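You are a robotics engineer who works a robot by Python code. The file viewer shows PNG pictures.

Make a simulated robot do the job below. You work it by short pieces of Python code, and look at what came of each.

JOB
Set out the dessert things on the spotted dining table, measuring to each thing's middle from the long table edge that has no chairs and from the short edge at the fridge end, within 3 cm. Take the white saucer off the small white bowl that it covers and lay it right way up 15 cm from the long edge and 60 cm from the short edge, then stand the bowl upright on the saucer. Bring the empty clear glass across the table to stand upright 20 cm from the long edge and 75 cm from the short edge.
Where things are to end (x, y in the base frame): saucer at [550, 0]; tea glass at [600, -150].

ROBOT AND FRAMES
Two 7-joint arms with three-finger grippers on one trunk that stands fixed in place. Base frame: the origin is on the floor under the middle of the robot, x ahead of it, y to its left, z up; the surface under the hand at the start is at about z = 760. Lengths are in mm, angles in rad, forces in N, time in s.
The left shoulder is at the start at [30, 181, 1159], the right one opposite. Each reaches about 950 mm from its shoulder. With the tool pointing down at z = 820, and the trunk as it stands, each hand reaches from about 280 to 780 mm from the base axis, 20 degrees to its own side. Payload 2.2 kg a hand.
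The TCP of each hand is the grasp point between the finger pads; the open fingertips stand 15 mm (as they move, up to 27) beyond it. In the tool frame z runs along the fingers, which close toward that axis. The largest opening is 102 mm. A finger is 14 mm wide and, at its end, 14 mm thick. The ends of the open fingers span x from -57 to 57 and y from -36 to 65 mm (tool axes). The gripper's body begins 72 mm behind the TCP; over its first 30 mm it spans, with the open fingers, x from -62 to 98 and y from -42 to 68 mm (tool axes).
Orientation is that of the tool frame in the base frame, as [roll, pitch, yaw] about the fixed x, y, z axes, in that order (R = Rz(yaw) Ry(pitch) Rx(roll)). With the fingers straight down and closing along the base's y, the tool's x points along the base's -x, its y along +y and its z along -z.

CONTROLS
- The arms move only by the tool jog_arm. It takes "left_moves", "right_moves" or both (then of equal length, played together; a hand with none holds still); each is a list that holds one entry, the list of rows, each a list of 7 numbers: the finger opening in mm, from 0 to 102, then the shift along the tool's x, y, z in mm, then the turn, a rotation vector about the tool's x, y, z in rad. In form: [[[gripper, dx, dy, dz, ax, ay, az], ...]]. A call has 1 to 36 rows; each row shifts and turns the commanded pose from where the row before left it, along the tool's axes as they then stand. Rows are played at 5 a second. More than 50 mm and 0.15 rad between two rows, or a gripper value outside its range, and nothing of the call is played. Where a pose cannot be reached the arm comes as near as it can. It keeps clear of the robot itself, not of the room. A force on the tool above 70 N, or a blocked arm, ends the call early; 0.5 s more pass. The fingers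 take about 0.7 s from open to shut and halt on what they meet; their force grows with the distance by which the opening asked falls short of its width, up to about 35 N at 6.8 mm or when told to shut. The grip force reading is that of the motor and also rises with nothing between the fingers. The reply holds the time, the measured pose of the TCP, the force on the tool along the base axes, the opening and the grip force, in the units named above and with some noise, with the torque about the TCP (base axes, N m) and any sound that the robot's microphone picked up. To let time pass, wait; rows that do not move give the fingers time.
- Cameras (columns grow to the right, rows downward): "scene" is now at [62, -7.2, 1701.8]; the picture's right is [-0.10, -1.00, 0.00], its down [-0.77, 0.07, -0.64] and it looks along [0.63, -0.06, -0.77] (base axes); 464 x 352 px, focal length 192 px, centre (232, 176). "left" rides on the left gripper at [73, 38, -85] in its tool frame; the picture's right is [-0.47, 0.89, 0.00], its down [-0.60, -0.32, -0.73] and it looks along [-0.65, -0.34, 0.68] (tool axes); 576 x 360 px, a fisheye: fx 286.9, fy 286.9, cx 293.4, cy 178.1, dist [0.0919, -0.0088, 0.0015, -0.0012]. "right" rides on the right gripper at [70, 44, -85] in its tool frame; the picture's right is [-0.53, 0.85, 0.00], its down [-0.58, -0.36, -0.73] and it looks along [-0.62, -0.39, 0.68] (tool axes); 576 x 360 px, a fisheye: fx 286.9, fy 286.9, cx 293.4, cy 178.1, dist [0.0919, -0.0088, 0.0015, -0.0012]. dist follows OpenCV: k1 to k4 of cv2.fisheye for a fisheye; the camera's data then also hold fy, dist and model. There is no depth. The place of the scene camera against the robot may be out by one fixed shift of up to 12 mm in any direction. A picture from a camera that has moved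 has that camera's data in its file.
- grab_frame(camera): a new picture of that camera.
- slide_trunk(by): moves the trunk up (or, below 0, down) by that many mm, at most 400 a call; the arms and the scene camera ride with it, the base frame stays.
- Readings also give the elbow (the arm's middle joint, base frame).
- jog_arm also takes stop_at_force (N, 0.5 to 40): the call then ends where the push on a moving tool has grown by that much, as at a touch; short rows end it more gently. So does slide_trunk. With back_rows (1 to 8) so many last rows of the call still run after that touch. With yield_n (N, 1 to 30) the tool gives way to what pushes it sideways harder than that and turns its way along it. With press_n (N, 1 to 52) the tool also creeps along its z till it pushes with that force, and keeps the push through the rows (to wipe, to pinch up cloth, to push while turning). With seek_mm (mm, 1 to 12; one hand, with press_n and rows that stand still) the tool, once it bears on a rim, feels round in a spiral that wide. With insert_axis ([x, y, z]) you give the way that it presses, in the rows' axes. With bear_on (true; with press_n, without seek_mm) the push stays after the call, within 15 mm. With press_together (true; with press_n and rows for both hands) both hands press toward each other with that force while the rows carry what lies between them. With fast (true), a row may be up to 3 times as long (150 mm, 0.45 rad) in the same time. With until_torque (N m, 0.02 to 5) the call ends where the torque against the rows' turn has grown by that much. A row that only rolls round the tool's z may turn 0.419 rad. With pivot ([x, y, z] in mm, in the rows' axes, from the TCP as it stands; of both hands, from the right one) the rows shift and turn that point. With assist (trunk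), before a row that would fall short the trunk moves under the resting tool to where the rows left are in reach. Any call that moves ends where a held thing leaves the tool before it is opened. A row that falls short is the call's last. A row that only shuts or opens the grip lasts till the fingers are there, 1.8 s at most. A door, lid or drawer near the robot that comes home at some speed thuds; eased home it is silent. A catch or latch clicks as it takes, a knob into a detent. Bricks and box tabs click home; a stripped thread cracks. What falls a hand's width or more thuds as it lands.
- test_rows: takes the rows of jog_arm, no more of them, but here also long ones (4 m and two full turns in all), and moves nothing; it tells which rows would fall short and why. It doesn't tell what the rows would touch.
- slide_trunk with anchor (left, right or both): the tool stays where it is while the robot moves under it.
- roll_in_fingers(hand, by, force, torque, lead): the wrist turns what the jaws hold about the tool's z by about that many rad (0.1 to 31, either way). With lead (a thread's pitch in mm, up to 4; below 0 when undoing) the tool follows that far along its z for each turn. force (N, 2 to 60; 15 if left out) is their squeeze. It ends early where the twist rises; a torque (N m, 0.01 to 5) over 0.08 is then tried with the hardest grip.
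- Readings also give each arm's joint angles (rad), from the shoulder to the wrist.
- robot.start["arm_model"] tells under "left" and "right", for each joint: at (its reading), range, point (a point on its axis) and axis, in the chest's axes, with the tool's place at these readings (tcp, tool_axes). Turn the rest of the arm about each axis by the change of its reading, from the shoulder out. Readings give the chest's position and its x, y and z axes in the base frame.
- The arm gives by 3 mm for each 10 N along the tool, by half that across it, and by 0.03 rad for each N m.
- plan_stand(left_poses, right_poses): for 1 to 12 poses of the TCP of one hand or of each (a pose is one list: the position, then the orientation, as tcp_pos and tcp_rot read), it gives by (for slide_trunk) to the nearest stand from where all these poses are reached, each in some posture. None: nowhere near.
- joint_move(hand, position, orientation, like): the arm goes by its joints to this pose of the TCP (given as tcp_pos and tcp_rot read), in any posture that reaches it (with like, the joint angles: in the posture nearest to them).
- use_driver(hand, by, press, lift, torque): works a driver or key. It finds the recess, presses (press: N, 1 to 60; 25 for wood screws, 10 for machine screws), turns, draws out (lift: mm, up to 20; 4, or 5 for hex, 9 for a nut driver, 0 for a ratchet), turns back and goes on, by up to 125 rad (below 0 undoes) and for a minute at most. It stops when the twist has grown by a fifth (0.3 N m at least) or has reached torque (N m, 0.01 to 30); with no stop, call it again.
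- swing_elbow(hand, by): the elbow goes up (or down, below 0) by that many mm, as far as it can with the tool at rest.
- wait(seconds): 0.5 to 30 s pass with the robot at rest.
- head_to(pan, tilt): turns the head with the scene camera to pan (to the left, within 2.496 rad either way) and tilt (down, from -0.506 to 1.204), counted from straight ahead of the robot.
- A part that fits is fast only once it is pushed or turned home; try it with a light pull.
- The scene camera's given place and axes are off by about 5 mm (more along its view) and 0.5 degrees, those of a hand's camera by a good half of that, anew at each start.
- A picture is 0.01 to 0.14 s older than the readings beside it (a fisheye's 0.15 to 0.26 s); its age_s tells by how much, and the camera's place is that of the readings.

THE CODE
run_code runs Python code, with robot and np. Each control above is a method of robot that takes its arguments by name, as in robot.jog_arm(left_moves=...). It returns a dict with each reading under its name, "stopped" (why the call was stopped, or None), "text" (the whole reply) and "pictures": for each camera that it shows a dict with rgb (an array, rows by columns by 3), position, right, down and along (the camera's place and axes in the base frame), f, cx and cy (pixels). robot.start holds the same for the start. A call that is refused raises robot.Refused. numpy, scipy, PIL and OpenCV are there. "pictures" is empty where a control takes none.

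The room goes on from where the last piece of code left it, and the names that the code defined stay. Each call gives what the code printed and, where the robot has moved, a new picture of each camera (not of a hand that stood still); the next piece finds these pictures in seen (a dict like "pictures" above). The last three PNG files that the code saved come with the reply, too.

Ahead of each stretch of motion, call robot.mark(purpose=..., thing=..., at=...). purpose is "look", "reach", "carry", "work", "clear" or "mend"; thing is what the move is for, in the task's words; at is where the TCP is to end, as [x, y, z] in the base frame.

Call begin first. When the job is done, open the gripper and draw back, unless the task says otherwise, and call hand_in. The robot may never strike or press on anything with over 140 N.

Request:
begin()

```text
The code runs in /workdir/runs/start0.
t: 0.0
left_tcp_pos: [513.7, 360.7, 1046.5]
left_tcp_rot: [-3.141, -0.002, 3.141]
left_wrist_force: [-0.4, -0.1, 0.6]
left_wrist_torque: [0.01, -0.01, -0.01]
left_opening: 100.0
left_grasp_force: 0.0
left_joint angles: [0.258, 0.356, 0.105, 1.669, -0.417, 0.958, -0.026]
left_elbow: [209.0, 336.5, 1447.9]
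right_tcp_pos: [608.3, -173.6, 1065.3]
right_tcp_rot: [-3.141, -0.001, 3.14]
right_wrist_force: [-0.2, 0.4, 0.1]
right_wrist_torque: [-0.02, -0.01, 0.03]
right_opening: 99.5
right_grasp_force: 0.1
right_joint angles: [-0.093, 0.606, 0.12, 1.372, -0.391, 1.108, 0.279]
right_elbow: [288.1, -248.8, 1419.3]
trunk travel left (down, up): [-243.0, 297.0]
chest position: [3.6, 1.0, 1157.1]
chest axes: [[1.0, -0.0002, -0.0034], [0.0002, 1.0, -0.0006], [0.0034, 0.0006, 1.0]]
head pan, tilt: [-0.096, 0.878]
at 0 s; pictures: scene, right, left
```

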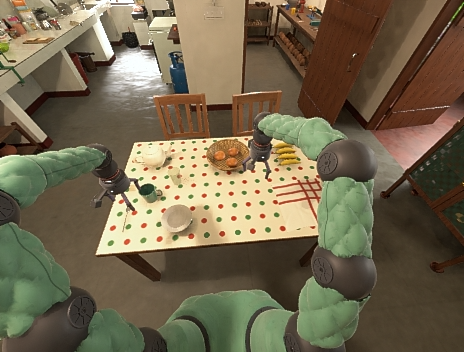

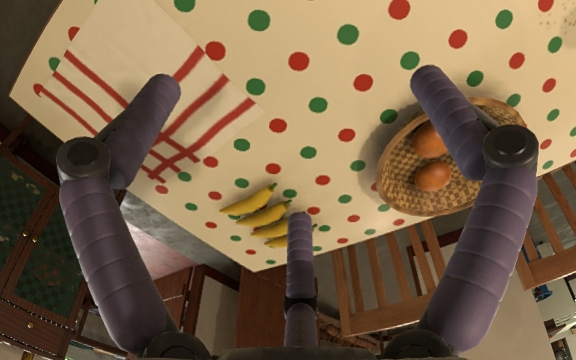

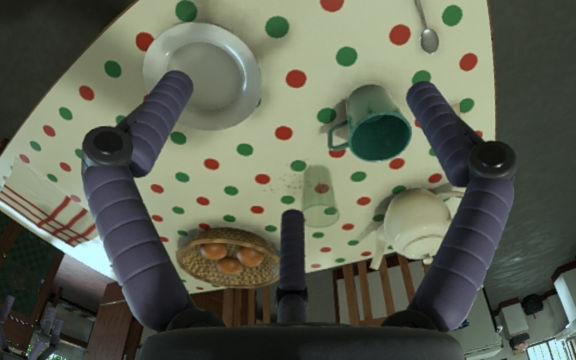

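```python
from PIL import Image
import cv2
S=robot.start
print(S.keys())
for k,p in S['pictures'].items():
    print(k,{a:(b if a!='rgb' else b.shape) for a,b in p.items()})
print(S['arm_model'])
def up(rgb,box,s,name):
    im=Image.fromarray(rgb).crop(box); im=im.resize((im.width*s,im.height*s),Image.BICUBIC); im.save(name)
up(S['pictures']['scene']['rgb'],(80,120,340,270),5,'a.png')
up(S['pictures']['left']['rgb'],(0,0,576,360),2,'b.png')
up(S['pictures']['right']['rgb'],(0,0,576,360),2,'c.png')
```

```text
dict_keys(['stopped', 'text', 't', 'left_tcp_pos', 'left_tcp_rot', 'left_wrist_force', 'left_wrist_torque', 'left_opening', 'left_grasp_force', 'left_joint angles', 'left_elbow', 'right_tcp_pos', 'right_tcp_rot', 'right_wrist_force', 'right_wrist_torque', 'right_opening', 'right_grasp_force', 'right_joint angles', 'right_elbow', 'trunk travel left (down, up)', 'chest position', 'chest axes', 'head pan, tilt', 'pictures', 'arm_model'])
scene {'position': array([  62. ,   -7.2, 1701.8]), 'right': array([-9.520e-02, -9.955e-01,  9.000e-04]), 'down': array([-0.7681,  0.0729, -0.6362]), 'along': array([ 0.6332, -0.0613, -0.7715]), 'f': 192.3, 'cx': 232.0, 'cy': 176.0, 'age_s': 0.074, 'rgb': (352, 464, 3)}
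right {'position': array([ 537. , -129.7, 1150.5]), 'right': array([ 5.344e-01,  8.452e-01, -8.000e-04]), 'down': array([ 0.5779, -0.3648,  0.7301]), 'along': array([ 0.6168, -0.3906, -0.6834]), 'f': 286.9, 'cx': 293.4, 'cy': 178.1, 'fy': 286.9, 'dist': array([ 0.0919, -0.0088,  0.0015, -0.0012]), 'model': 'fisheye', 'age_s': 0.178, 'rgb': (360, 576, 3)}
left {'position': array([ 440.4,  398.7, 1132.1]), 'right': array([ 4.655e-01,  8.850e-01, -8.000e-04]), 'down': array([ 0.6037, -0.3168,  0.7316]), 'along': array([ 0.6472, -0.3411, -0.6818]), 'f': 286.9, 'cx': 293.4, 'cy': 178.1, 'fy': 286.9, 'dist': array([ 0.0919, -0.0088,  0.0015, -0.0012]), 'model': 'fisheye', 'age_s': 0.248, 'rgb': (360, 576, 3)}
{'left': {'at': [0.25779, 0.3564, 0.10559, 1.66888, -0.41644, 0.95801, -0.02531], 'range': [[-2.25147, 2.25147], [-1.46608, 2.05949], [-0.45379, 1.65806], [0.03491, 2.56563], [-2.86234, 2.86234], [-2.00713, 2.00713], [-3.00197, 3.00197]], 'point': [[26.6, 123.2, -155.8], [26.0, 180.5, 1.5], [88.7, 256.2, 160.9], [201.8, 335.9, 292.6], [312.1, 354.1, 258.1], [505.0, 359.1, 124.0], [505.4, 359.1, 54.0]], 'axis': [[-0.0032, 0.3423, 0.9396], [-0.2538, 0.9085, -0.3319], [-0.2538, 0.9085, -0.3319], [-0.2538, 0.9085, -0.3319], [-0.8212, -0.021, 0.5703], [-0.0253, 0.9997, 0.0004], [-0.0058, -0.0006, 1.0]], 'slides': [False, False, False, False, False, False, False], 'tcp': [506.4, 359.2, -104.5], 'tool_axes': [[-1.0, 0.0001, -0.0058], [0.0001, 1.0, 0.0006], [0.0058, 0.0006, -1.0]]}, 'right': {'at': [-0.09303, 0.60528, 0.1199, 1.37165, -0.39078, 1.10828, 0.27995], 'range': [[-2.25147, 2.25147], [-1.46608, 2.05949], [-0.45379, 1.65806], [0.03491, 2.56563], [-2.86234, 2.86234], [-2.00713, 2.00713], [-3.00197, 3.00197]], 'point': [[26.6, -124.4, -156.0], [26.0, -182.0, 1.3], [131.6,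 -225.6, 149.7], [283.1, -251.7, 262.9], [397.4, -233.9, 245.7], [600.2, -175.7, 142.1], [600.5, -175.6, 72.1]], 'axis': [[0.0032, 0.3435, -0.9392], [-0.094, 0.9351, 0.3417], [-0.094, 0.9351, 0.3417], [-0.094, 0.9351, 0.3417], [0.8626, 0.2478, -0.4411], [-0.2763, 0.9611, -0.0003], [0.0056, 0.0013, -1.0]], 'slides': [False, False, False, False, False, False, False], 'tcp': [601.4, -175.4, -86.4], 'tool_axes': [[-1.0, 0.0, -0.0056], [0.0, 1.0, 0.0013], [0.0056, 0.0013, -1.0]]}}
at 0 s; pictures: a.png, b.png, c.png
```

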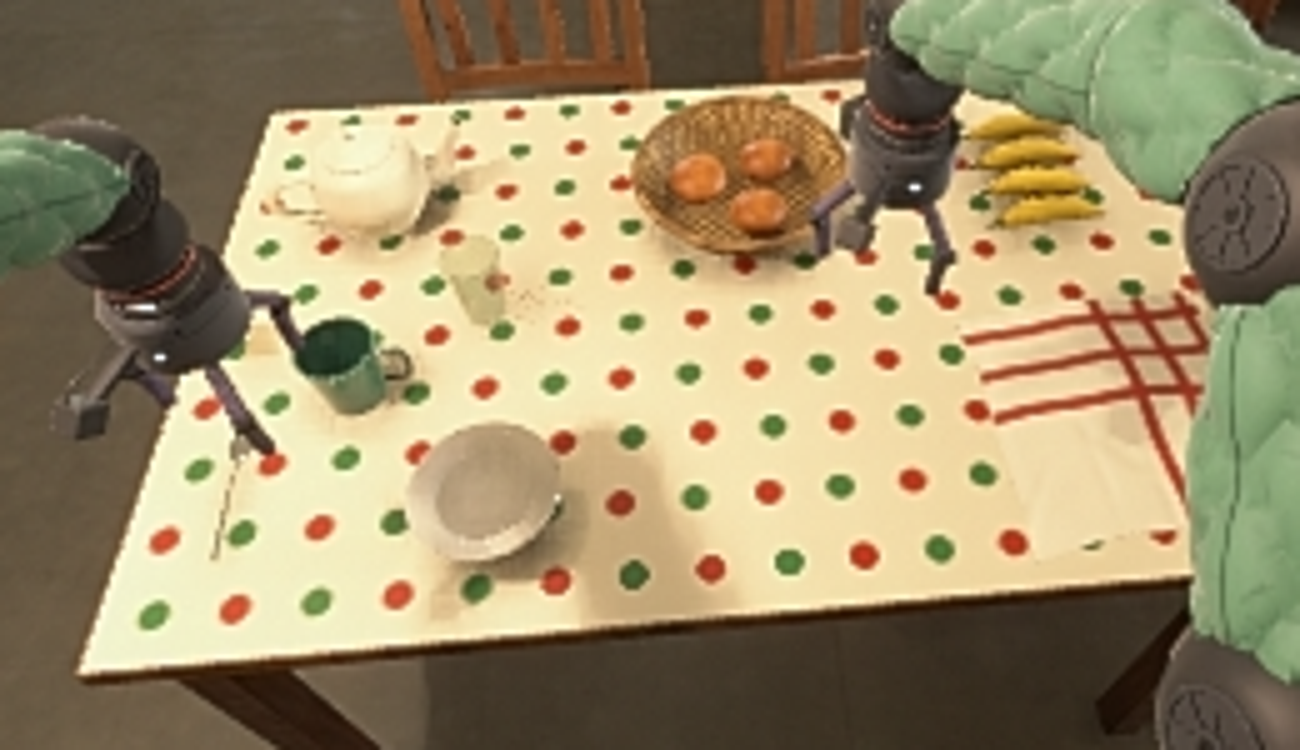

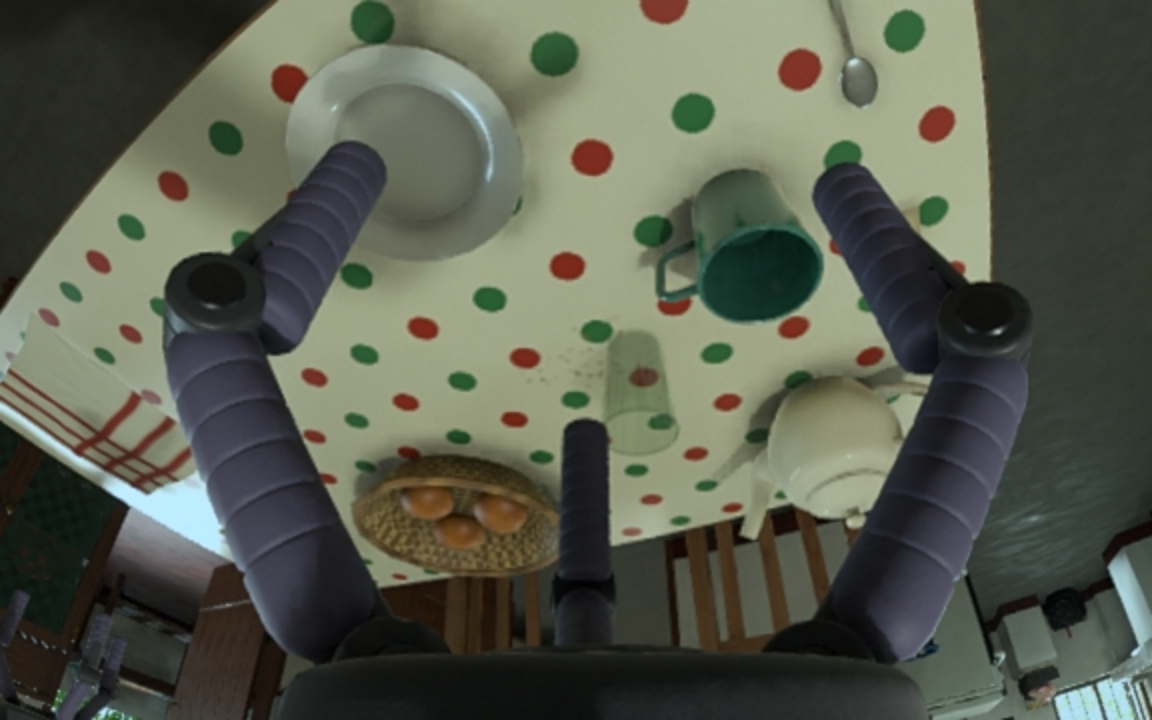

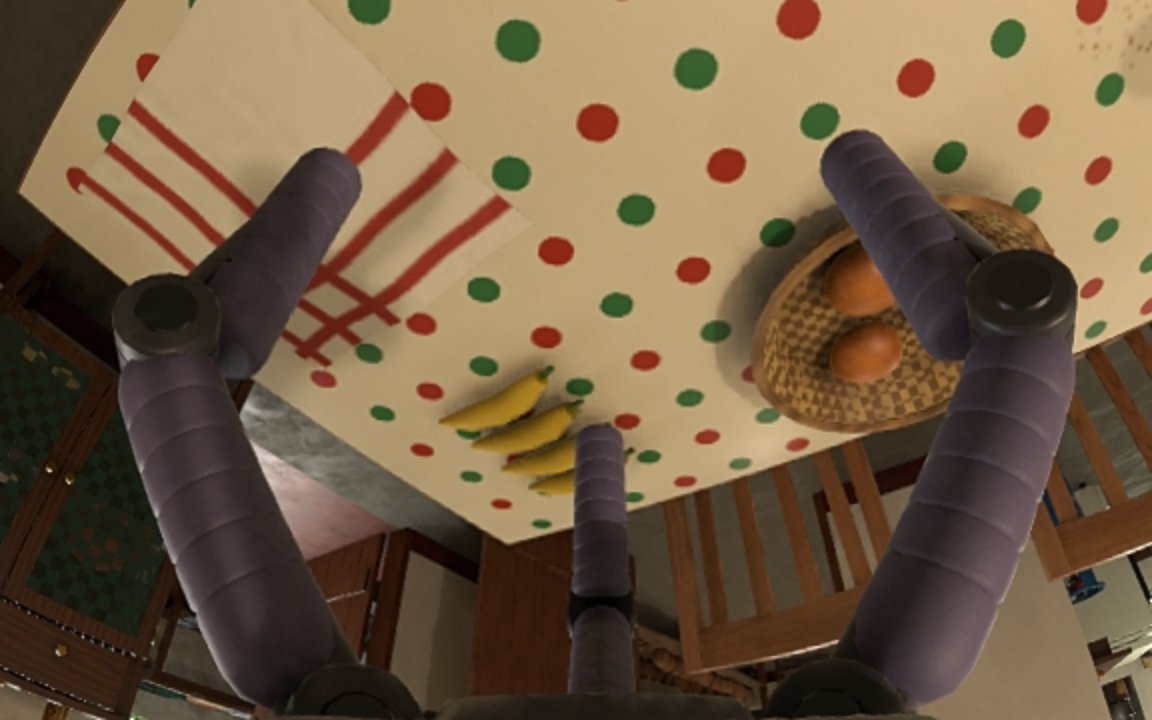

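```python
from scipy.spatial.transform import Rotation as Rot
from scipy.optimize import least_squares
np.set_printoptions(precision=1,suppress=True)
def ray(p,u,v):
    if p.get('model')=='fisheye':
        K=np.array([[p['f'],0,p['cx']],[0,p['fy'],p['cy']],[0,0,1.]])
        x=(u-p['cx'])/p['f']; y=(v-p['cy'])/p['fy']; rd=np.hypot(x,y); th=rd
        k=p['dist']
        for i in range(20):
            f=th*(1+k[0]*th**2+k[1]*th**4+k[2]*th**6+k[3]*th**8)-rd
            d=1+3*k[0]*th**2+5*k[1]*th**4+7*k[2]*th**6+9*k[3]*th**8
            th-=f/d
        c=np.array([np.sin(th)*x/max(rd,1e-9),np.sin(th)*y/max(rd,1e-9),np.cos(th)])
    else:
        c=np.array([(u-p['cx'])/p['f'],(v-p['cy'])/p['f'],1.])
    d=c[0]*np.array(p['right'])+c[1]*np.array(p['down'])+c[2]*np.array(p['along'])
    return d/np.linalg.norm(d)
def onz(p,u,v,z):
    d=ray(p,u,v); o=np.array(p['position']); return o+d*(z-o[2])/d[2]
def proj(p,P):
    P=np.atleast_2d(P)-np.array(p['position'])
    x=P@np.array(p['right']);y=P@np.array(p['down']);z=P@np.array(p['along'])
    if p.get('model')=='fisheye':
        r=np.hypot(x,y); th=np.arctan2(r,z);k=p['dist']
        rd=th*(1+k[0]*th**2+k[1]*th**4+k[2]*th**6+k[3]*th**8)
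        return np.c_[p['cx']+p['f']*rd*x/np.maximum(r,1e-9),p['cy']+p['fy']*rd*y/np.maximum(r,1e-9)]
    return np.c_[p['cx']+p['f']*x/z,p['cy']+p['f']*y/z]
def tri(obs):
    A=np.zeros((3,3));b=np.zeros(3)
    for p,u,v in obs:
        d=ray(p,u,v);M=np.eye(3)-np.outer(d,d);A+=M;b+=M@np.array(p['position'])
    X=np.linalg.solve(A,b)
    return X,[np.round(proj(p,X)[0]-[u,v],1) for p,u,v in obs]
sc,L0,R0=S['pictures']['scene'],S['pictures']['left'],S['pictures']['right']
for n,(u,v) in dict(nl=(78,674),fl=(272,113),nr=(1190,575),fr=(860,80),glass=(487,312),mug=(355,395)).items():
    print(n,onz(sc,80+u/5,120+v/5,760))
def avg(cam,n=8):
    ps=[robot.grab_frame(camera=cam) for i in range(n)]
    ps=[p['pictures'][cam] for p in ps]
    q=dict(ps[0]); q['rgb']=np.mean([p['rgb'].astype(float) for p in ps],0).round().astype(np.uint8); return q
sc=avg('scene');L0=avg('left');R0=avg('right')
up(sc['rgb'],(130,155,210,245),12,'a.png')
up(L0['rgb'],(130,10,280,140),7,'b.png')
up(L0['rgb'],(270,70,430,240),6,'c.png')
```

```text
nl [414. 608. 760.]
fl [1222.3  606.9  760. ]
nr [ 408.  -479.1  760. ]
fr [1216.  -272.5  760. ]
glass [815.8 258.6 760. ]
mug [707.8 400.1 760. ]
at 0 s; pictures: a.png, b.png, c.png
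```

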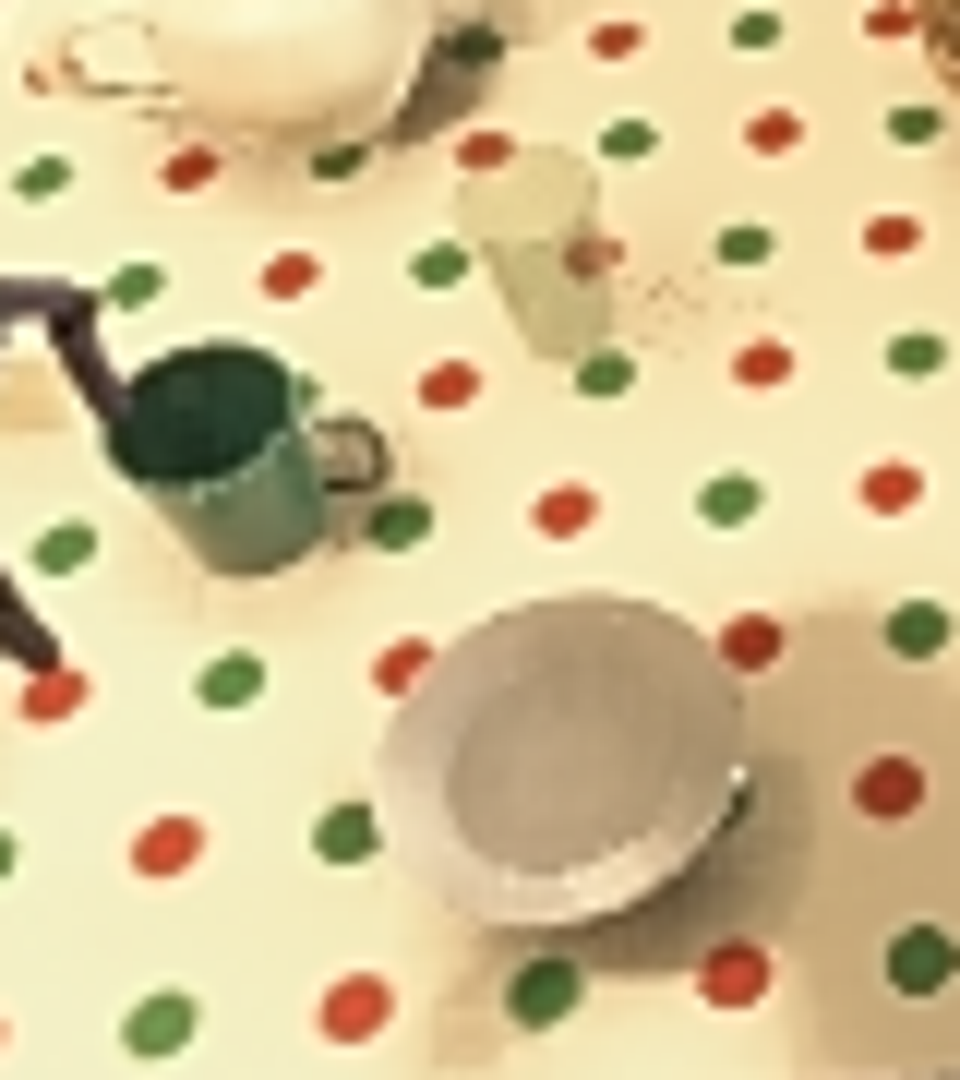

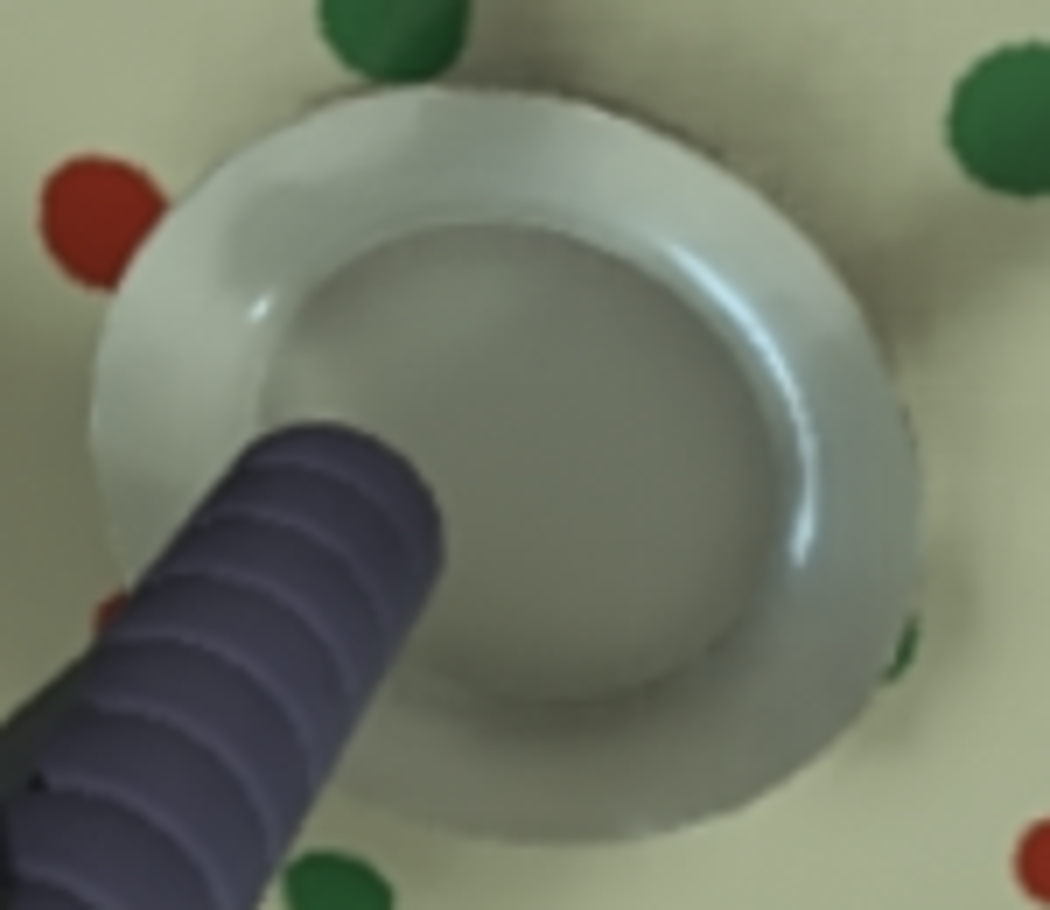

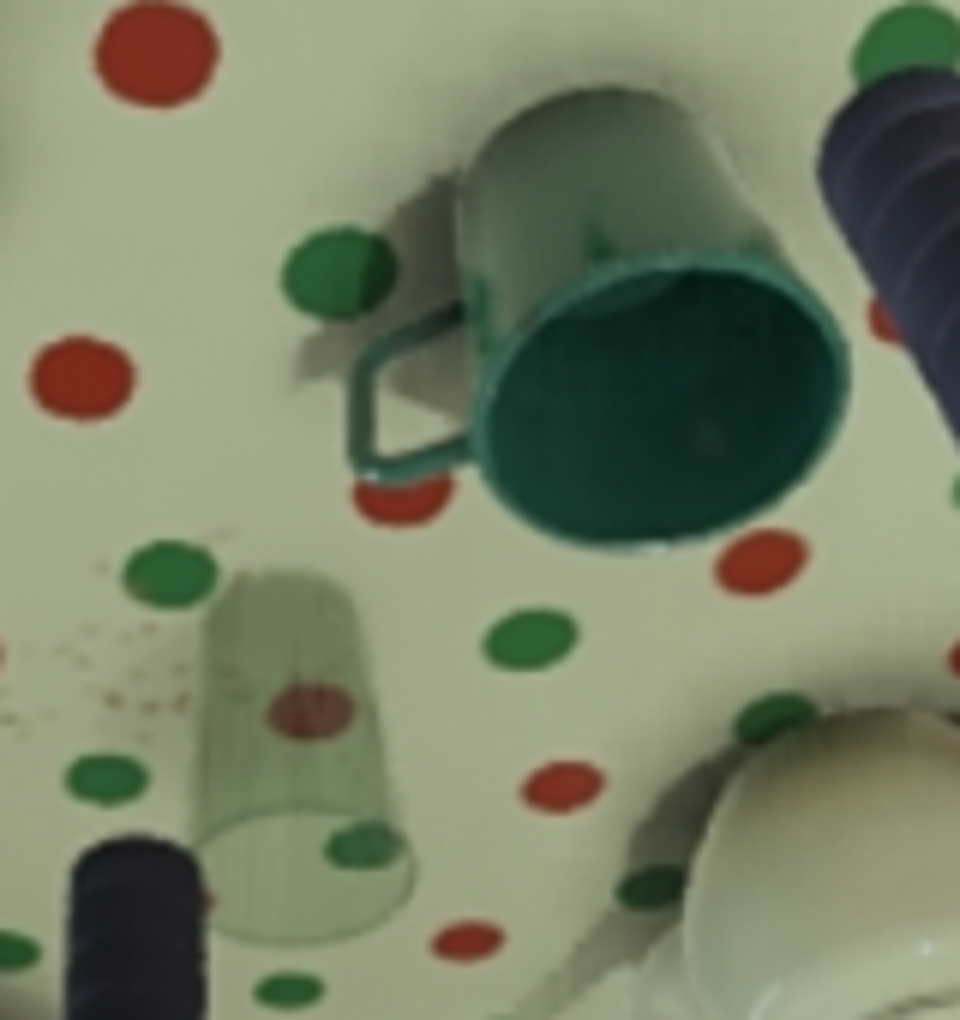

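```python
from scipy import ndimage as ndi
def dots(p,minA=4):
    a=p['rgb'].astype(float); r,g,b=a[...,0],a[...,1],a[...,2]
    out=[]
    for nm,m in (('r',(r>1.55*g)&(r>70)),('g',(g>1.22*r)&(g>1.3*b)&(g>50))):
        lab,n=ndi.label(m)
        for i,s in enumerate(ndi.find_objects(lab)):
            mm=lab[s]==i+1; A=mm.sum()
            if A<minA or A>2500: continue
            if s[0].start==0 or s[1].start==0 or s[0].stop==m.shape[0] or s[1].stop==m.shape[1]: continue
            yy,xx=np.nonzero(mm); yy=yy+s[0].start; xx=xx+s[1].start
            u,v=xx.mean()+.5,yy.mean()+.5
            if ray(p,u,v)[2]>-0.2: continue
            P=np.array([onz(p,x+.5,y+.5,760)[:2] for x,y in zip(xx[::max(1,A//150)],yy[::max(1,A//150)])])
            ev=np.sqrt(np.maximum(np.linalg.eigvalsh(np.cov(P.T)),0))*4
            c=onz(p,u,v,760)
            if 390<c[0]<1220 and -620<c[1]<620 and ev[0]>0.78*ev[1] and 18<ev[1]<45: out.append((nm,u,v,c[0],c[1],ev[1]))
    return out
D={k:dots(p) for k,p in dict(s=sc,l=L0,r=R0).items()}
for k in D:
    print(k,len(D[k]))
    for d in sorted(D[k],key=lambda d:(round(d[3]/40),d[4])): print('  ',d[0],np.array(d[1:]))
```

```text
s 47
   r [ 282.6  228.6  458.6 -309.4   30. ]
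   g [ 267.9  229.9  458.9 -232.    22.8]
   r [ 252.9  231.2  459.4 -153.8   31.8]
   r [222.2 233.7 460.6   4.   31. ]
   r [191.3 236.3 462.  159.8  30.9]
   g [175.5 237.5 463.3 238.6  19.4]
   r [159.6 239.2 462.1 316.9  28.5]
   r [127.  241.9 463.6 475.6  28.8]
   g [111.  243.  465.3 552.4  22.5]
   g [ 276.5  214.8  539.6 -297.2   19.5]
   r [ 262.6  216.1  539.1 -220.4   28.4]
   g [ 248.   217.3  539.4 -140.4   23.4]
   r [233.7 218.3 540.6 -62.8  30.8]
   g [219.  219.5 541.3  15.9  19.9]
   r [204.2 220.6 542.2  94.9  32.4]
   r [143.8 225.6 544.  409.8  29.7]
   g [128.6 226.6 545.4 487.1  19.2]
   r [112.8 228.3 543.4 566.5  28.2]
   r [ 275.5  202.1  619.  -310.9   29.4]
   r [ 248.4  204.1  620.9 -154.8   31.7]
   r [220.8 206.4 620.8   1.6  29.6]
   r [192.7 208.7 621.1 158.5  31.9]
   g [149.4 211.7 624.3 394.8  22.8]
   r [134.4 212.7 626.2 475.6  32.4]
   g [119.8 214.1 624.6 553.   22.1]
   r [ 257.6  191.9  698.7 -221.7   30.3]
   r [231.2 193.8 700.2 -64.2  29.7]
   r [204.3 195.9 700.4  93.7  29.2]
   g [190.5 196.8 701.5 173.7  21.8]
   r [177.  197.7 702.9 251.7  28.3]
   g [135.3 200.7 704.8 487.6  20.4]
   r [121.6 201.7 705.1 564.1  31.3]
   r [ 294.1  178.4  778.5 -469.    27.8]
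   r [ 244.7  181.9  780.7 -155.9   32.8]
   r [193.7 185.4 782.9 157.9  30.7]
   r [167.6 187.1 785.  314.8  31.3]
   r [ 300.3  168.4  856.8 -534.7   32.9]
   r [ 276.9  169.6  861.3 -378.8   29.3]
   r [204.3 174.5 864.1  93.   28.1]
   g [166.7 177.1 865.  329.4  20.8]
   r [170.2 167.4 946.7 316.6  27.7]
   r [145.9 169.1 946.1 473.   32.3]
   r [ 293.5  151.8 1015.6 -537.2   24.4]
   r [ 173.3  150.9 1104.7  311.5   24.3]
   r [ 246.5  139.  1184.9 -225.4   27.2]
   r [ 161.3  143.9 1188.8  406.7   25.1]
   r [ 139.7  145.1 1190.3  562.1   24.1]
l 46
   g [  35.7  146.   456.4 -218.2   28.3]
   r [  49.4  131.   456.6 -142.4   26.1]
   g [ 65.7 113.7 456.4 -68.2  30.2]
   r [ 86.7  93.1 456.6   8.4  27.3]
   g [112.9  69.2 456.6  84.7  29.5]
   r [144.   41.1 454.5 159.4  28.8]
   g [  52.2  177.8  533.2 -281.3   28.3]
   r [  65.5  167.   534.  -206.5   24.5]
   g [277.2  27.1 534.7 325.4  31.4]
   g [178.4 138.2 612.4  84.2  29.5]
   r [296.1  78.9 612.8 312.   28.2]
   g [346.6  56.8 613.4 388.9  30.1]
   r [400.   35.  613.6 466.3  28.2]
   g [452.3  15.6 613.9 542.5  30.3]
   r [157.3 188.8 689.8 -56.6  26. ]
   g [182.1 177.2 689.5  19.7  29.6]
   r [211.7 164.2 690.2  96.6  26.7]
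   g [244.9 149.6 690.5 171.8  29.5]
   r [283.9 133.2 691.  248.9  27.5]
   g [325.4 115.6 690.2 323.4  32.5]
   r [468.5  62.1 692.4 555.2  28.1]
   r [ 157.5  218.5  767.8 -144.3   24.7]
   g [178.2 210.3 766.9 -69.3  29.6]
   r [202.9 201.2 767.8   7.   26.9]
   g [231.1 190.7 768.1  83.5  30.4]
   r [262.8 179.3 769.3 159.1  27.1]
   g [298.6 165.9 769.1 236.1  31. ]
   g [466.5 105.4 770.9 543.5  30.5]
   r [ 163.7  239.3  844.9 -207.5   22.5]
   g [ 182.3  233.2  844.2 -133.5   30. ]
   g [229.3 218.6 845.6  19.4  29.5]
   r [257.1 209.7 846.1  95.8  27.3]
   g [287.9 200.  847.3 171.4  30.1]
   g [358.4 176.7 848.1 324.7  30.8]
   r [396.9 163.9 848.9 401.4  27.1]
   g [270.8 228.6 924.3  83.2  30.1]
   g [330.2 211.1 924.9 234.5  31. ]
   r [363.9 201.2 926.5 311.4  26.6]
   r [435.  178.4 927.6 465.9  26.7]
   g [ 318.4  235.1 1003.7  171.3   29.5]
   r [ 348.1  226.9 1004.3  248.2   25.1]
   g [ 183.5  281.  1080.6 -370.2   19.5]
   r [ 325.8  249.8 1081.8  158.5   22.1]
   g [ 353.   242.9 1083.1  234.7   31.1]
   g [ 340.4  260.4 1161.   171.1   30.6]
   r [ 366.2  254.1 1162.4  247.6   24.1]
r 42
   g [ 259.    20.6  608.  -228.7   27.9]
   g [ 255.7   86.8  687.3 -292.9   28. ]
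   r [ 298.8   61.4  687.4 -216.    30.9]
   g [ 348.    34.6  687.6 -137.5   28.1]
   r [ 161.9  189.7  766.5 -617.7   29.1]
   g [ 184.6  176.6  766.4 -539.4   25.3]
   r [ 210.8  162.1  766.9 -462.8   30.6]
   g [ 241.7  144.9  766.5 -384.7   27.9]
   r [ 278.   125.6  766.8 -305.9   30.7]
   g [ 318.3  105.1  767.2 -228.8   28. ]
   r [ 363.3   82.8  767.3 -150.3   30.5]
   g [410.   60.6 767.3 -73.1  27.9]
   r [458.   39.1 767.9   5.6  30.4]
   g [504.1  19.3 768.1  84.5  27.6]
   g [ 191.5  207.   846.1 -604.9   26. ]
   r [ 215.2  195.8  846.3 -526.9   30.3]
   g [ 241.8  183.1  845.6 -450.2   25.7]
   r [ 273.2  168.7  846.3 -371.5   30.3]
   g [ 308.5  152.6  846.6 -293.2   27.8]
   r [ 346.7  135.3  846.8 -216.4   30.2]
   g [475.1  78.6 847.6  18.5  27.7]
   r [517.   60.8 848.1  97.6  30.6]
   g [555.1  44.7 848.4 175.2  26.8]
   r [ 211.1  225.1  925.  -618.3   29.5]
   g [ 290.   193.6  926.1 -384.7   26. ]
   r [ 322.7  180.1  926.  -306.3   30.4]
   g [ 357.7  165.7  926.  -229.5   25.4]
   g [514.  100.2 927.3  85.7  26. ]
   r [549.3  85.2 928.1 162.4  30.6]
   g [ 235.7  238.2 1004.1 -605.4   23.7]
   r [ 313.5  210.8 1006.  -372.3   31.4]
   g [ 344.8  199.2 1006.4 -294.1   25.4]
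   g [ 553.2  115.1 1008.6  175.1   25.5]
   r [ 250.9  252.2 1085.3 -619.2   30.3]
   g [ 324.5  228.5 1085.4 -385.5   24. ]
   r [ 353.6  218.6 1085.8 -306.8   29.8]
   r [ 545.7  144.2 1088.4  162.1   29.3]
   g [ 271.1  262.3 1166.1 -607.    20.9]
   g [ 317.   248.6 1165.1 -450.1   19. ]
   r [ 342.6  240.6 1164.8 -372.2   29.1]
   r [ 399.1  222.2 1166.6 -215.8   28.7]
   g [ 547.9  164.8 1169.2  175.6   19.9]
at 0 s; pictures: none, as the robot has not moved
```

```python
def adj(p,e):
    q=dict(p); Rm=Rot.from_rotvec(e[3:6]).as_matrix()
    q['position']=np.array(p['position'])+e[:3]
    for k in('right','down','along'): q[k]=Rm@np.array(p[k])
    return q
def gridpt(g,i,j):
    x=g[0]+g[2]*i; y=g[1]+g[3]*j+g[4]*(i%2)
    return np.array([x-g[5]*y,y+g[5]*(x-800),g[6]])
def idx(d):
    i=int(round((d[3]-455)/79.7)); j=int(round((d[4]-5-13*(i%2))/78)); return i,j
cams=dict(s=sc,l=L0,r=R0)
sig=dict(s=(9,.009),l=(3,.006),r=(3,.006))
def res(x):
    g=x[:7]; r=[(g[6]-760)/4]
    for n,k in enumerate('slr'):
        e=x[7+6*n:13+6*n]; q=adj(cams[k],e)
        r+=list(e[:3]/sig[k][0])+list(e[3:]/sig[k][1])
        P=np.array([gridpt(g,*idx(d)) for d in D[k]])
        r+=list(((proj(q,P)-np.array([d[1:3] for d in D[k]]))/0.25).ravel())
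    return np.array(r)
x0=np.r_[455,5,79.7,78,13,0,760,np.zeros(18)]
sol=least_squares(res,x0,loss='soft_l1',x_scale='jac')
np.set_printoptions(precision=3,suppress=True)
print(sol.x[:7]);print(sol.x[7:].reshape(3,6));print(np.std(sol.fun))
G=sol.x[:7]
scA,LA,RA=[adj(cams[k],sol.x[7+6*n:13+6*n]) for n,k in enumerate('slr')]
E={k:sol.x[7+6*n:13+6*n] for n,k in enumerate('slr')}
for n,(u,v) in dict(nl=(78,674),fl=(272,113),nr=(1190,575),fr=(860,80)).items():
    print(n,onz(scA,80+u/5,120+v/5,G[6]))
def fitcirc(obs,x0):
    def r(x):
        o=[]
        for p,pts in obs:
            for u,v in pts:
                P=onz(p,u,v,x[2]); o.append((np.hypot(*(P[:2]-x[:2]))-x[3])/np.linalg.norm(P-p['position'])*p['f'])
        return o
    s=least_squares(r,x0); return s.x,np.std(s.fun)
cv=lambda pts,ox,oy,s:[(ox+u/s,oy+v/s) for u,v in pts]
so=cv([(595,594),(700,635),(746,720),(725,810),(640,900),(530,928),(430,890),(378,780),(420,680),(500,615)],130,155,12)
lo=cv([(450,86),(600,105),(750,182),(870,330),(922,520),(885,685),(760,795),(570,843),(400,818),(125,585),(91,420),(118,285),(200,175),(320,108)],130,10,7)
print('saucer rim',fitcirc([(scA,so),(LA,lo)],[540,230,820,72]))
si=cv([(590,665),(665,700),(680,760),(620,845),(530,876),(460,840),(446,780),(500,695)],130,155,12)
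li=cv([(480,222),(620,255),(730,350),(782,500),(735,635),(570,702),(440,675),(262,400),(300,290),(380,238)],130,10,7)
print('saucer inner',fitcirc([(scA,si),(LA,li)],[540,230,820,45]))
sg=cv([(535,143),(590,165),(598,195),(560,238),(500,243),(457,210),(480,165)],130,155,12)
lg=cv([(300,808),(380,823),(416,870),(380,922),(290,945),(215,925),(195,860),(230,825)],270,70,6)
print('glass rim',fitcirc([(scA,sg),(LA,lg)],[815,255,850,30]))
sm=cv([(225,342),(285,365),(298,410),(260,470),(180,492),(120,465),(110,420),(160,360)],130,155,12)
lm=cv([(690,252),(800,285),(850,380),(790,490),(630,552),(510,515),(472,430),(540,310)],270,70,6)
print('mug rim',fitcirc([(scA,sm),(LA,lm)],[700,400,850,40]))
```

```text
[451.801   1.037  78.723  77.198  12.759  -0.004 760.98 ]
[[  1.71    0.178 -11.985  -0.002   0.005   0.003]
 [ -2.715   1.104   3.897  -0.005   0.003  -0.003]
 [  2.302  -1.128  -2.977  -0.003   0.002  -0.003]]
0.8656275243262845
nl [403.776 596.446 760.98 ]
fl [1193.882  595.009  760.98 ]
nr [ 401.624 -473.466  760.98 ]
fr [1192.482 -266.558  760.98 ]
saucer rim (array([528.906, 220.169, 822.076,  76.039]), np.float64(0.40532613208959767))
saucer inner (array([528.528, 221.804, 813.063,  48.644]), np.float64(0.502135064853231))
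glass rim (array([807.365, 253.142, 855.98 ,  32.654]), np.float64(0.25465351690745125))
mug rim (array([701.191, 389.67 , 842.066,  42.853]), np.float64(0.31780742467162326))
at 0 s; pictures: none, as the robot has not moved
```

```python
np.set_printoptions(precision=1,suppress=True)
def RM(rpy): return Rot.from_euler('xyz',rpy).as_matrix()
def RPY(R): return Rot.from_matrix(R).as_euler('xyz')
def intool(p,pos,rot):
    R=RM(rot); q=dict(p); q['position']=R.T@(np.array(p['position'])-pos)
    for k in('right','down','along'): q[k]=R.T@np.array(p[k])
    return q
Rt=intool(R0,np.array(S['right_tcp_pos']),S['right_tcp_rot'])
def onx(p,u,v,x=0):
    d=ray(p,u,v);o=p['position'];return o+d*(x-o[0])/d[0]
for n,(u,v) in dict(tip=(842,133),tipc=(852,162),inner_tip=(823,175),inner_mid=(875,265),inner_base=(925,348),outer_tip=(880,145),outer_mid=(935,200),knuckle=(1020,300),kn_out=(1076,300),prox=(960,600)).items():
    print(n,onx(Rt,u/2,v/2))
up(R0['rgb'],(380,40,576,360),4,'a.png')
def toolR(az,pitch,roll=0):
    az,pitch,roll=np.radians([az,pitch,roll])
    z=np.array([np.cos(az)*np.cos(pitch),np.sin(az)*np.cos(pitch),-np.sin(pitch)])
    x=np.array([-np.sin(az),np.cos(az),0]); y=np.cross(z,x)
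    return np.c_[x,y,z]@Rot.from_rotvec([0,0,roll]).as_matrix()
def rows_from(poses,p0,R0_):
    rows=[];p,R=np.array(p0,float),R0_
    for g,q,Q in poses:
        rows.append([float(g),*map(float,R.T@(q-p)),*map(float,Rot.from_matrix(R.T@Q).as_rotvec())]);p,R=q,Q
    return rows
cur={h:(np.array(S[h+'_tcp_pos']),RM(S[h+'_tcp_rot'])) for h in('left','right')}
C=np.array([529,220,818.])
for az in (30,45,60,75):
    Rg=toolR(az,28); a=np.array([np.cos(np.radians(az)),np.sin(np.radians(az)),0])
    g=C-a*76; pl=np.array([550,0,778])-a*76
    rows=rows_from([(60,g-Rg[:,2]*70,Rg),(60,g,Rg),(60,g+[0,0,40],Rg),(60,pl,toolR(az,33))],*cur['right'])
    print(az,robot.test_rows(right_moves=[rows])['text'])
for t in (15,18,21,25,30):
    Rg=toolR(5,90-t,-120)
    print(t,Rg@np.array([-.866,-.5,0]),robot.test_rows(left_moves=[rows_from([(100,np.array([807,253,845])-Rg[:,2]*60,Rg),(100,np.array([807,253,845.]),Rg),(100,np.array([790,240,900.]),Rg)],*cur['left'])])['text'])
```

```text
tip [ 0.  63.8 27.3]
tipc [ 0.  61.8 15.9]
inner_tip [ 0.  55.4 15.9]
inner_mid [  0.   55.2 -13.6]
inner_base [  0.   55.9 -33.1]
outer_tip [ 0.  68.7 17.3]
outer_mid [ 0.  70.3 -4.7]
knuckle [  0.   71.7 -31.6]
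kn_out [  0.   78.7 -35.4]
prox [  0.   47.9 -67.9]
30 every row is in reach
45 every row is in reach
60 every row is in reach
75 every row is in reach
15 [1.  0.1 0.3] every row is in reach
18 [0.9 0.1 0.3] every row is in reach
21 [0.9 0.1 0.4] every row is in reach
25 [0.9 0.1 0.4] every row is in reach
30 [0.9 0.1 0.5] every row is in reach
at 0 s; pictures: scene, a.png
```

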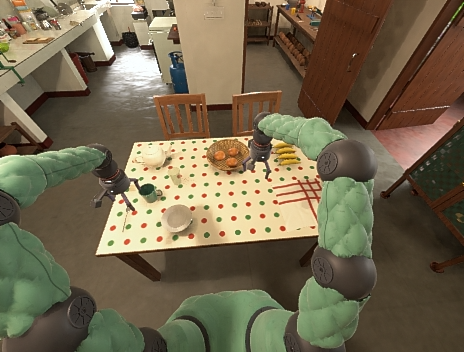

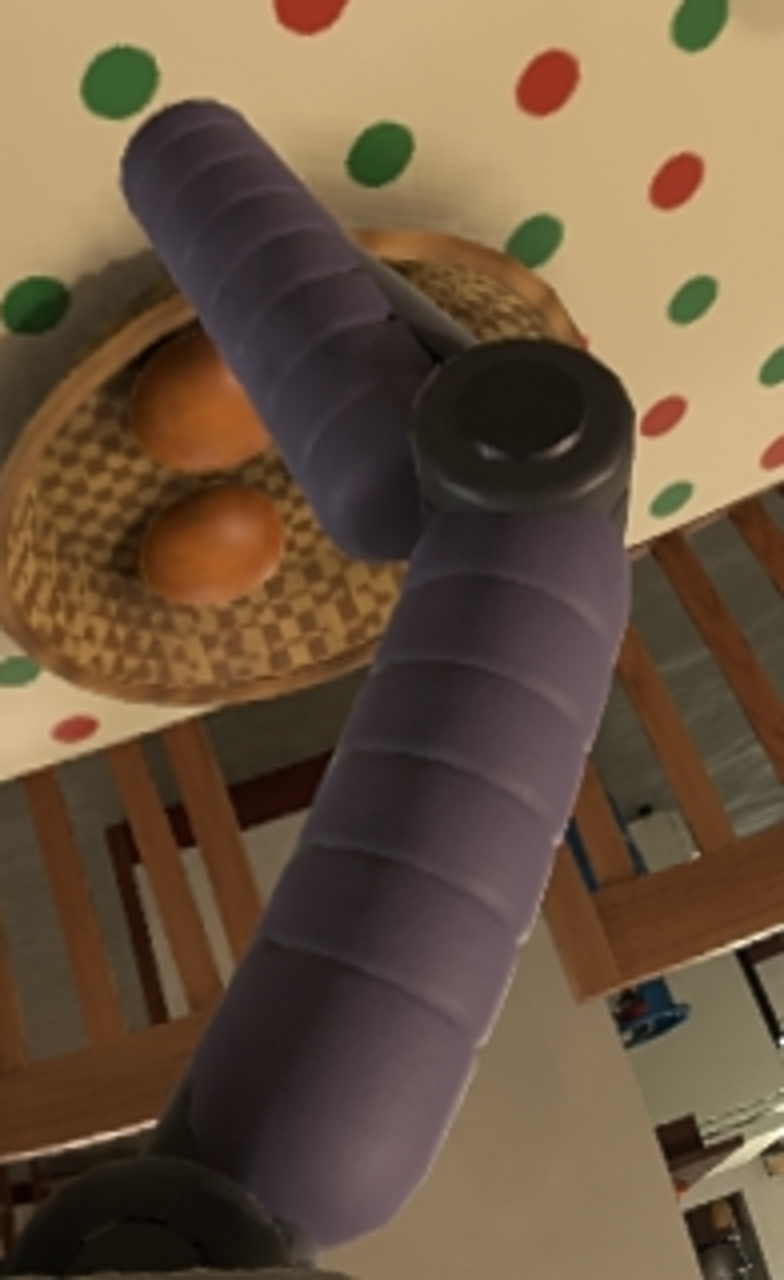

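```python
from scipy.spatial.transform import Slerp
from scipy.interpolate import PchipInterpolator
grip={'left':100.,'right':100.}
last=S
def path(h,wps,v=40,w=0.12,nmin=3):
    # smooth path through waypoints (opening,pos,R), eased at both ends
    P=[cur[h][0]]+[np.array(x[1],float) for x in wps]; Rs=[cur[h][1]]+[x[2] for x in wps]; Gs=[grip[h]]+[x[0] for x in wps]
    t=[0]
    for i in range(len(wps)):
        t.append(t[-1]+max(np.linalg.norm(P[i+1]-P[i])/v,Rot.from_matrix(Rs[i].T@Rs[i+1]).magnitude()/w,0.05))
    f=PchipInterpolator(t,np.array(P)); sl=Slerp(t,Rot.from_matrix(np.array(Rs)))
    n=max(nmin,int(np.ceil(t[-1]))+2)
    wt=np.minimum(1,np.minimum(np.arange(n)+1,n-np.arange(n))/3.); s=np.minimum(np.cumsum(wt)/wt.sum(),1)*t[-1]
    return [(np.interp(x,t,Gs),f(x),sl(x).as_matrix()) for x in s]
def show(r,h):
    print('t',r['t'],'stopped',r['stopped'],'pos',r[h+'_tcp_pos'],'rot',np.round(r[h+'_tcp_rot'],3).tolist(),'F',r[h+'_wrist_force'],'T',list(r[h+'_wrist_torque']),'open',r[h+'_opening'],'gf',r[h+'_grasp_force'])
    for l in r['text'].splitlines():
        if not l.startswith(('left_','right_','t:','trunk travel','chest','head')): print('  |',l)
def play(h,poses,**kw):
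    global last
    rows=rows_from(poses,*cur[h])
    r=robot.jog_arm(**{h+'_moves':[rows]},**kw); last=r
    m=(np.array(r[h+'_tcp_pos']),RM(r[h+'_tcp_rot']))
    grip[h]=poses[-1][0]
    if r['stopped']: cur[h]=m
    else:
        cur[h]=(poses[-1][1],poses[-1][2]); print('err',m[0]-cur[h][0],np.round(Rot.from_matrix(m[1]@cur[h][1].T).as_rotvec(),3).tolist())
    show(r,h); return r
def go(h,wps,v=40,w=0.12,nmin=3,**kw): return play(h,path(h,wps,v,w,nmin),**kw)
for t in (0,5,10,12):
    Rg=toolR(5,90-t,-120)
    print(t,robot.test_rows(left_moves=[rows_from([(100,np.array([807,253,845])-Rg[:,2]*60,Rg),(100,np.array([807,253,845.]),Rg)],*cur['left'])])['text'])
AZ=55; a=np.array([np.cos(np.radians(AZ)),np.sin(np.radians(AZ)),0])
Rg=toolR(AZ,27); edge=np.array([529,220,820.])-a*76
pre=edge-Rg[:,2]*85-Rg[:,1]*3
ps=path('right',[(50,pre,Rg)])
print(len(ps),robot.test_rows(right_moves=[rows_from(ps,*cur['right'])])['text'])
robot.mark(purpose='reach',thing='white saucer',at=[float(x) for x in edge-Rg[:,2]*10])
r=play('right',ps)
```

```text
0 left hand would fall short: row 1, 2 (row 1: the arm is stretched; short by 63.0 mm and 0.105 rad; no clear posture reaches the last pose from here; with assist the robot looks for a place from which the rows are in reach)
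5 left hand would fall short: row 1, 2 (row 1: the arm is stretched; short by 37.0 mm and 0.07 rad; no clear posture reaches the last pose from here; it does with the tool turned by [-0.087, -0.524, -0.017] rad about the base axes; with assist the robot looks for a place from which the rows are in reach)
10 left hand would fall short: row 1, 2 (row 1: the arm is stretched; short by 5.0 mm and 0.0 rad; no clear posture reaches the last pose from here; it does with the tool turned by [0.297, -0.436, 0.052] rad about the base axes; with assist the robot looks for a place from which the rows are in reach)
12 left hand would fall short: row 2 (row 2: the arm is stretched; short by 31.0 mm and 0.0 rad; no clear posture reaches the last pose from here; it does with the tool turned by [0.297, -0.436, 0.052] rad about the base axes; with assist the robot looks for a place from which the rows are in reach)
13 every row is in reach
err [-2.3 -0.7 -0.1] [0.001, -0.001, 0.0]
t 4.0 stopped None pos [438.9, 93.9, 855.8] rot [2.041, 0.0, 2.531] F [0.6, 0.1, 0.2] T [0.01, 0.01, -0.03] open 47.9 gf 0.0
  | right joints allow a turn about the tool's z of: [4.887, -1.222]
at 4 s; pictures: scene, right
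```

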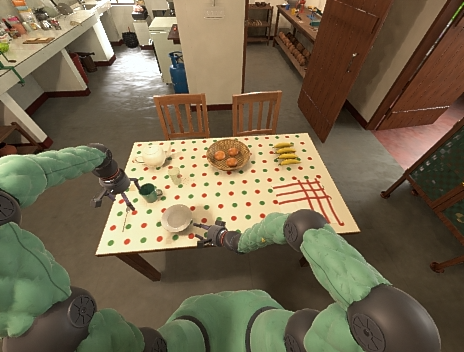

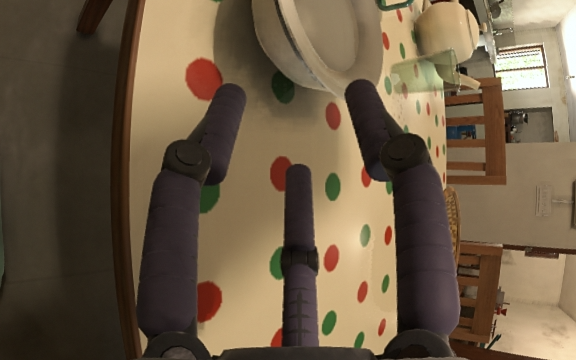

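```python
R1=avg('right');L1=avg('left');s1=avg('scene')
print(last['text'])
up(R1['rgb'],(240,0,400,120),8,'a.png')
up(L1['rgb'],(0,0,300,180),4,'b.png')
up(R1['rgb'],(380,30,480,110),10,'c.png')
def calib(p,sg=(3,.006),e0=np.zeros(6)):
    d=dots(p)
    d=[x for x in d if np.linalg.norm(gridpt(G,*idx(x))[:2]-np.array(x[3:5]))<22]
    P=np.array([gridpt(G,*idx(x)) for x in d]);U=np.array([x[1:3] for x in d])
    f=lambda e:np.r_[(e-e0)[:3]/sg[0],(e-e0)[3:]/sg[1],((proj(adj(p,e),P)-U)/0.3).ravel()]
    s=least_squares(f,e0,loss='soft_l1',x_scale='jac'); print('calib',len(d),s.x[:3],np.round(s.x[3:],4).tolist(),round(np.median(abs(s.fun)),2)); return adj(p,s.x)
R1A=calib(R1);L1A=calib(L1)
```

```text
t: 4.0
left_tcp_pos: [513.7, 360.9, 1046.6]
left_tcp_rot: [-3.139, -0.002, 3.141]
left_wrist_force: [0.3, 0.4, -0.8]
left_wrist_torque: [-0.01, 0.0, 0.0]
left_opening: 100.0
left_grasp_force: 0.1
left_joint angles: [0.257, 0.36, 0.103, 1.665, -0.415, 0.963, -0.026]
left_elbow: [206.2, 338.2, 1448.9]
right_tcp_pos: [438.9, 93.9, 855.8]
right_tcp_rot: [2.041, 0.0, 2.531]
right_wrist_force: [0.6, 0.1, 0.2]
right_wrist_torque: [0.01, 0.01, -0.03]
right_opening: 47.9
right_grasp_force: 0.0
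right_joint angles: [-0.117, 0.101, 1.66, 1.21, 2.337, 0.705, -1.677]
right_elbow: [223.5, -199.8, 1271.7]
right joints allow a turn about the tool's z of: [4.887, -1.222]
trunk travel left (down, up): [-243.0, 297.0]
chest position: [3.2, 1.0, 1156.7]
chest axes: [[1.0, 0.0, -0.0027], [0.0, 1.0, -0.001], [0.0027, 0.001, 1.0]]
head pan, tilt: [-0.096, 0.878]
calib 13 [ 3.4  0.6 -2.6] [-0.0015, 0.0035, 0.0009] 0.41
calib 43 [-2.7  1.1  4.4] [-0.0046, 0.003, -0.0027] 0.37
at 4 s; pictures: a.png, b.png, c.png
```

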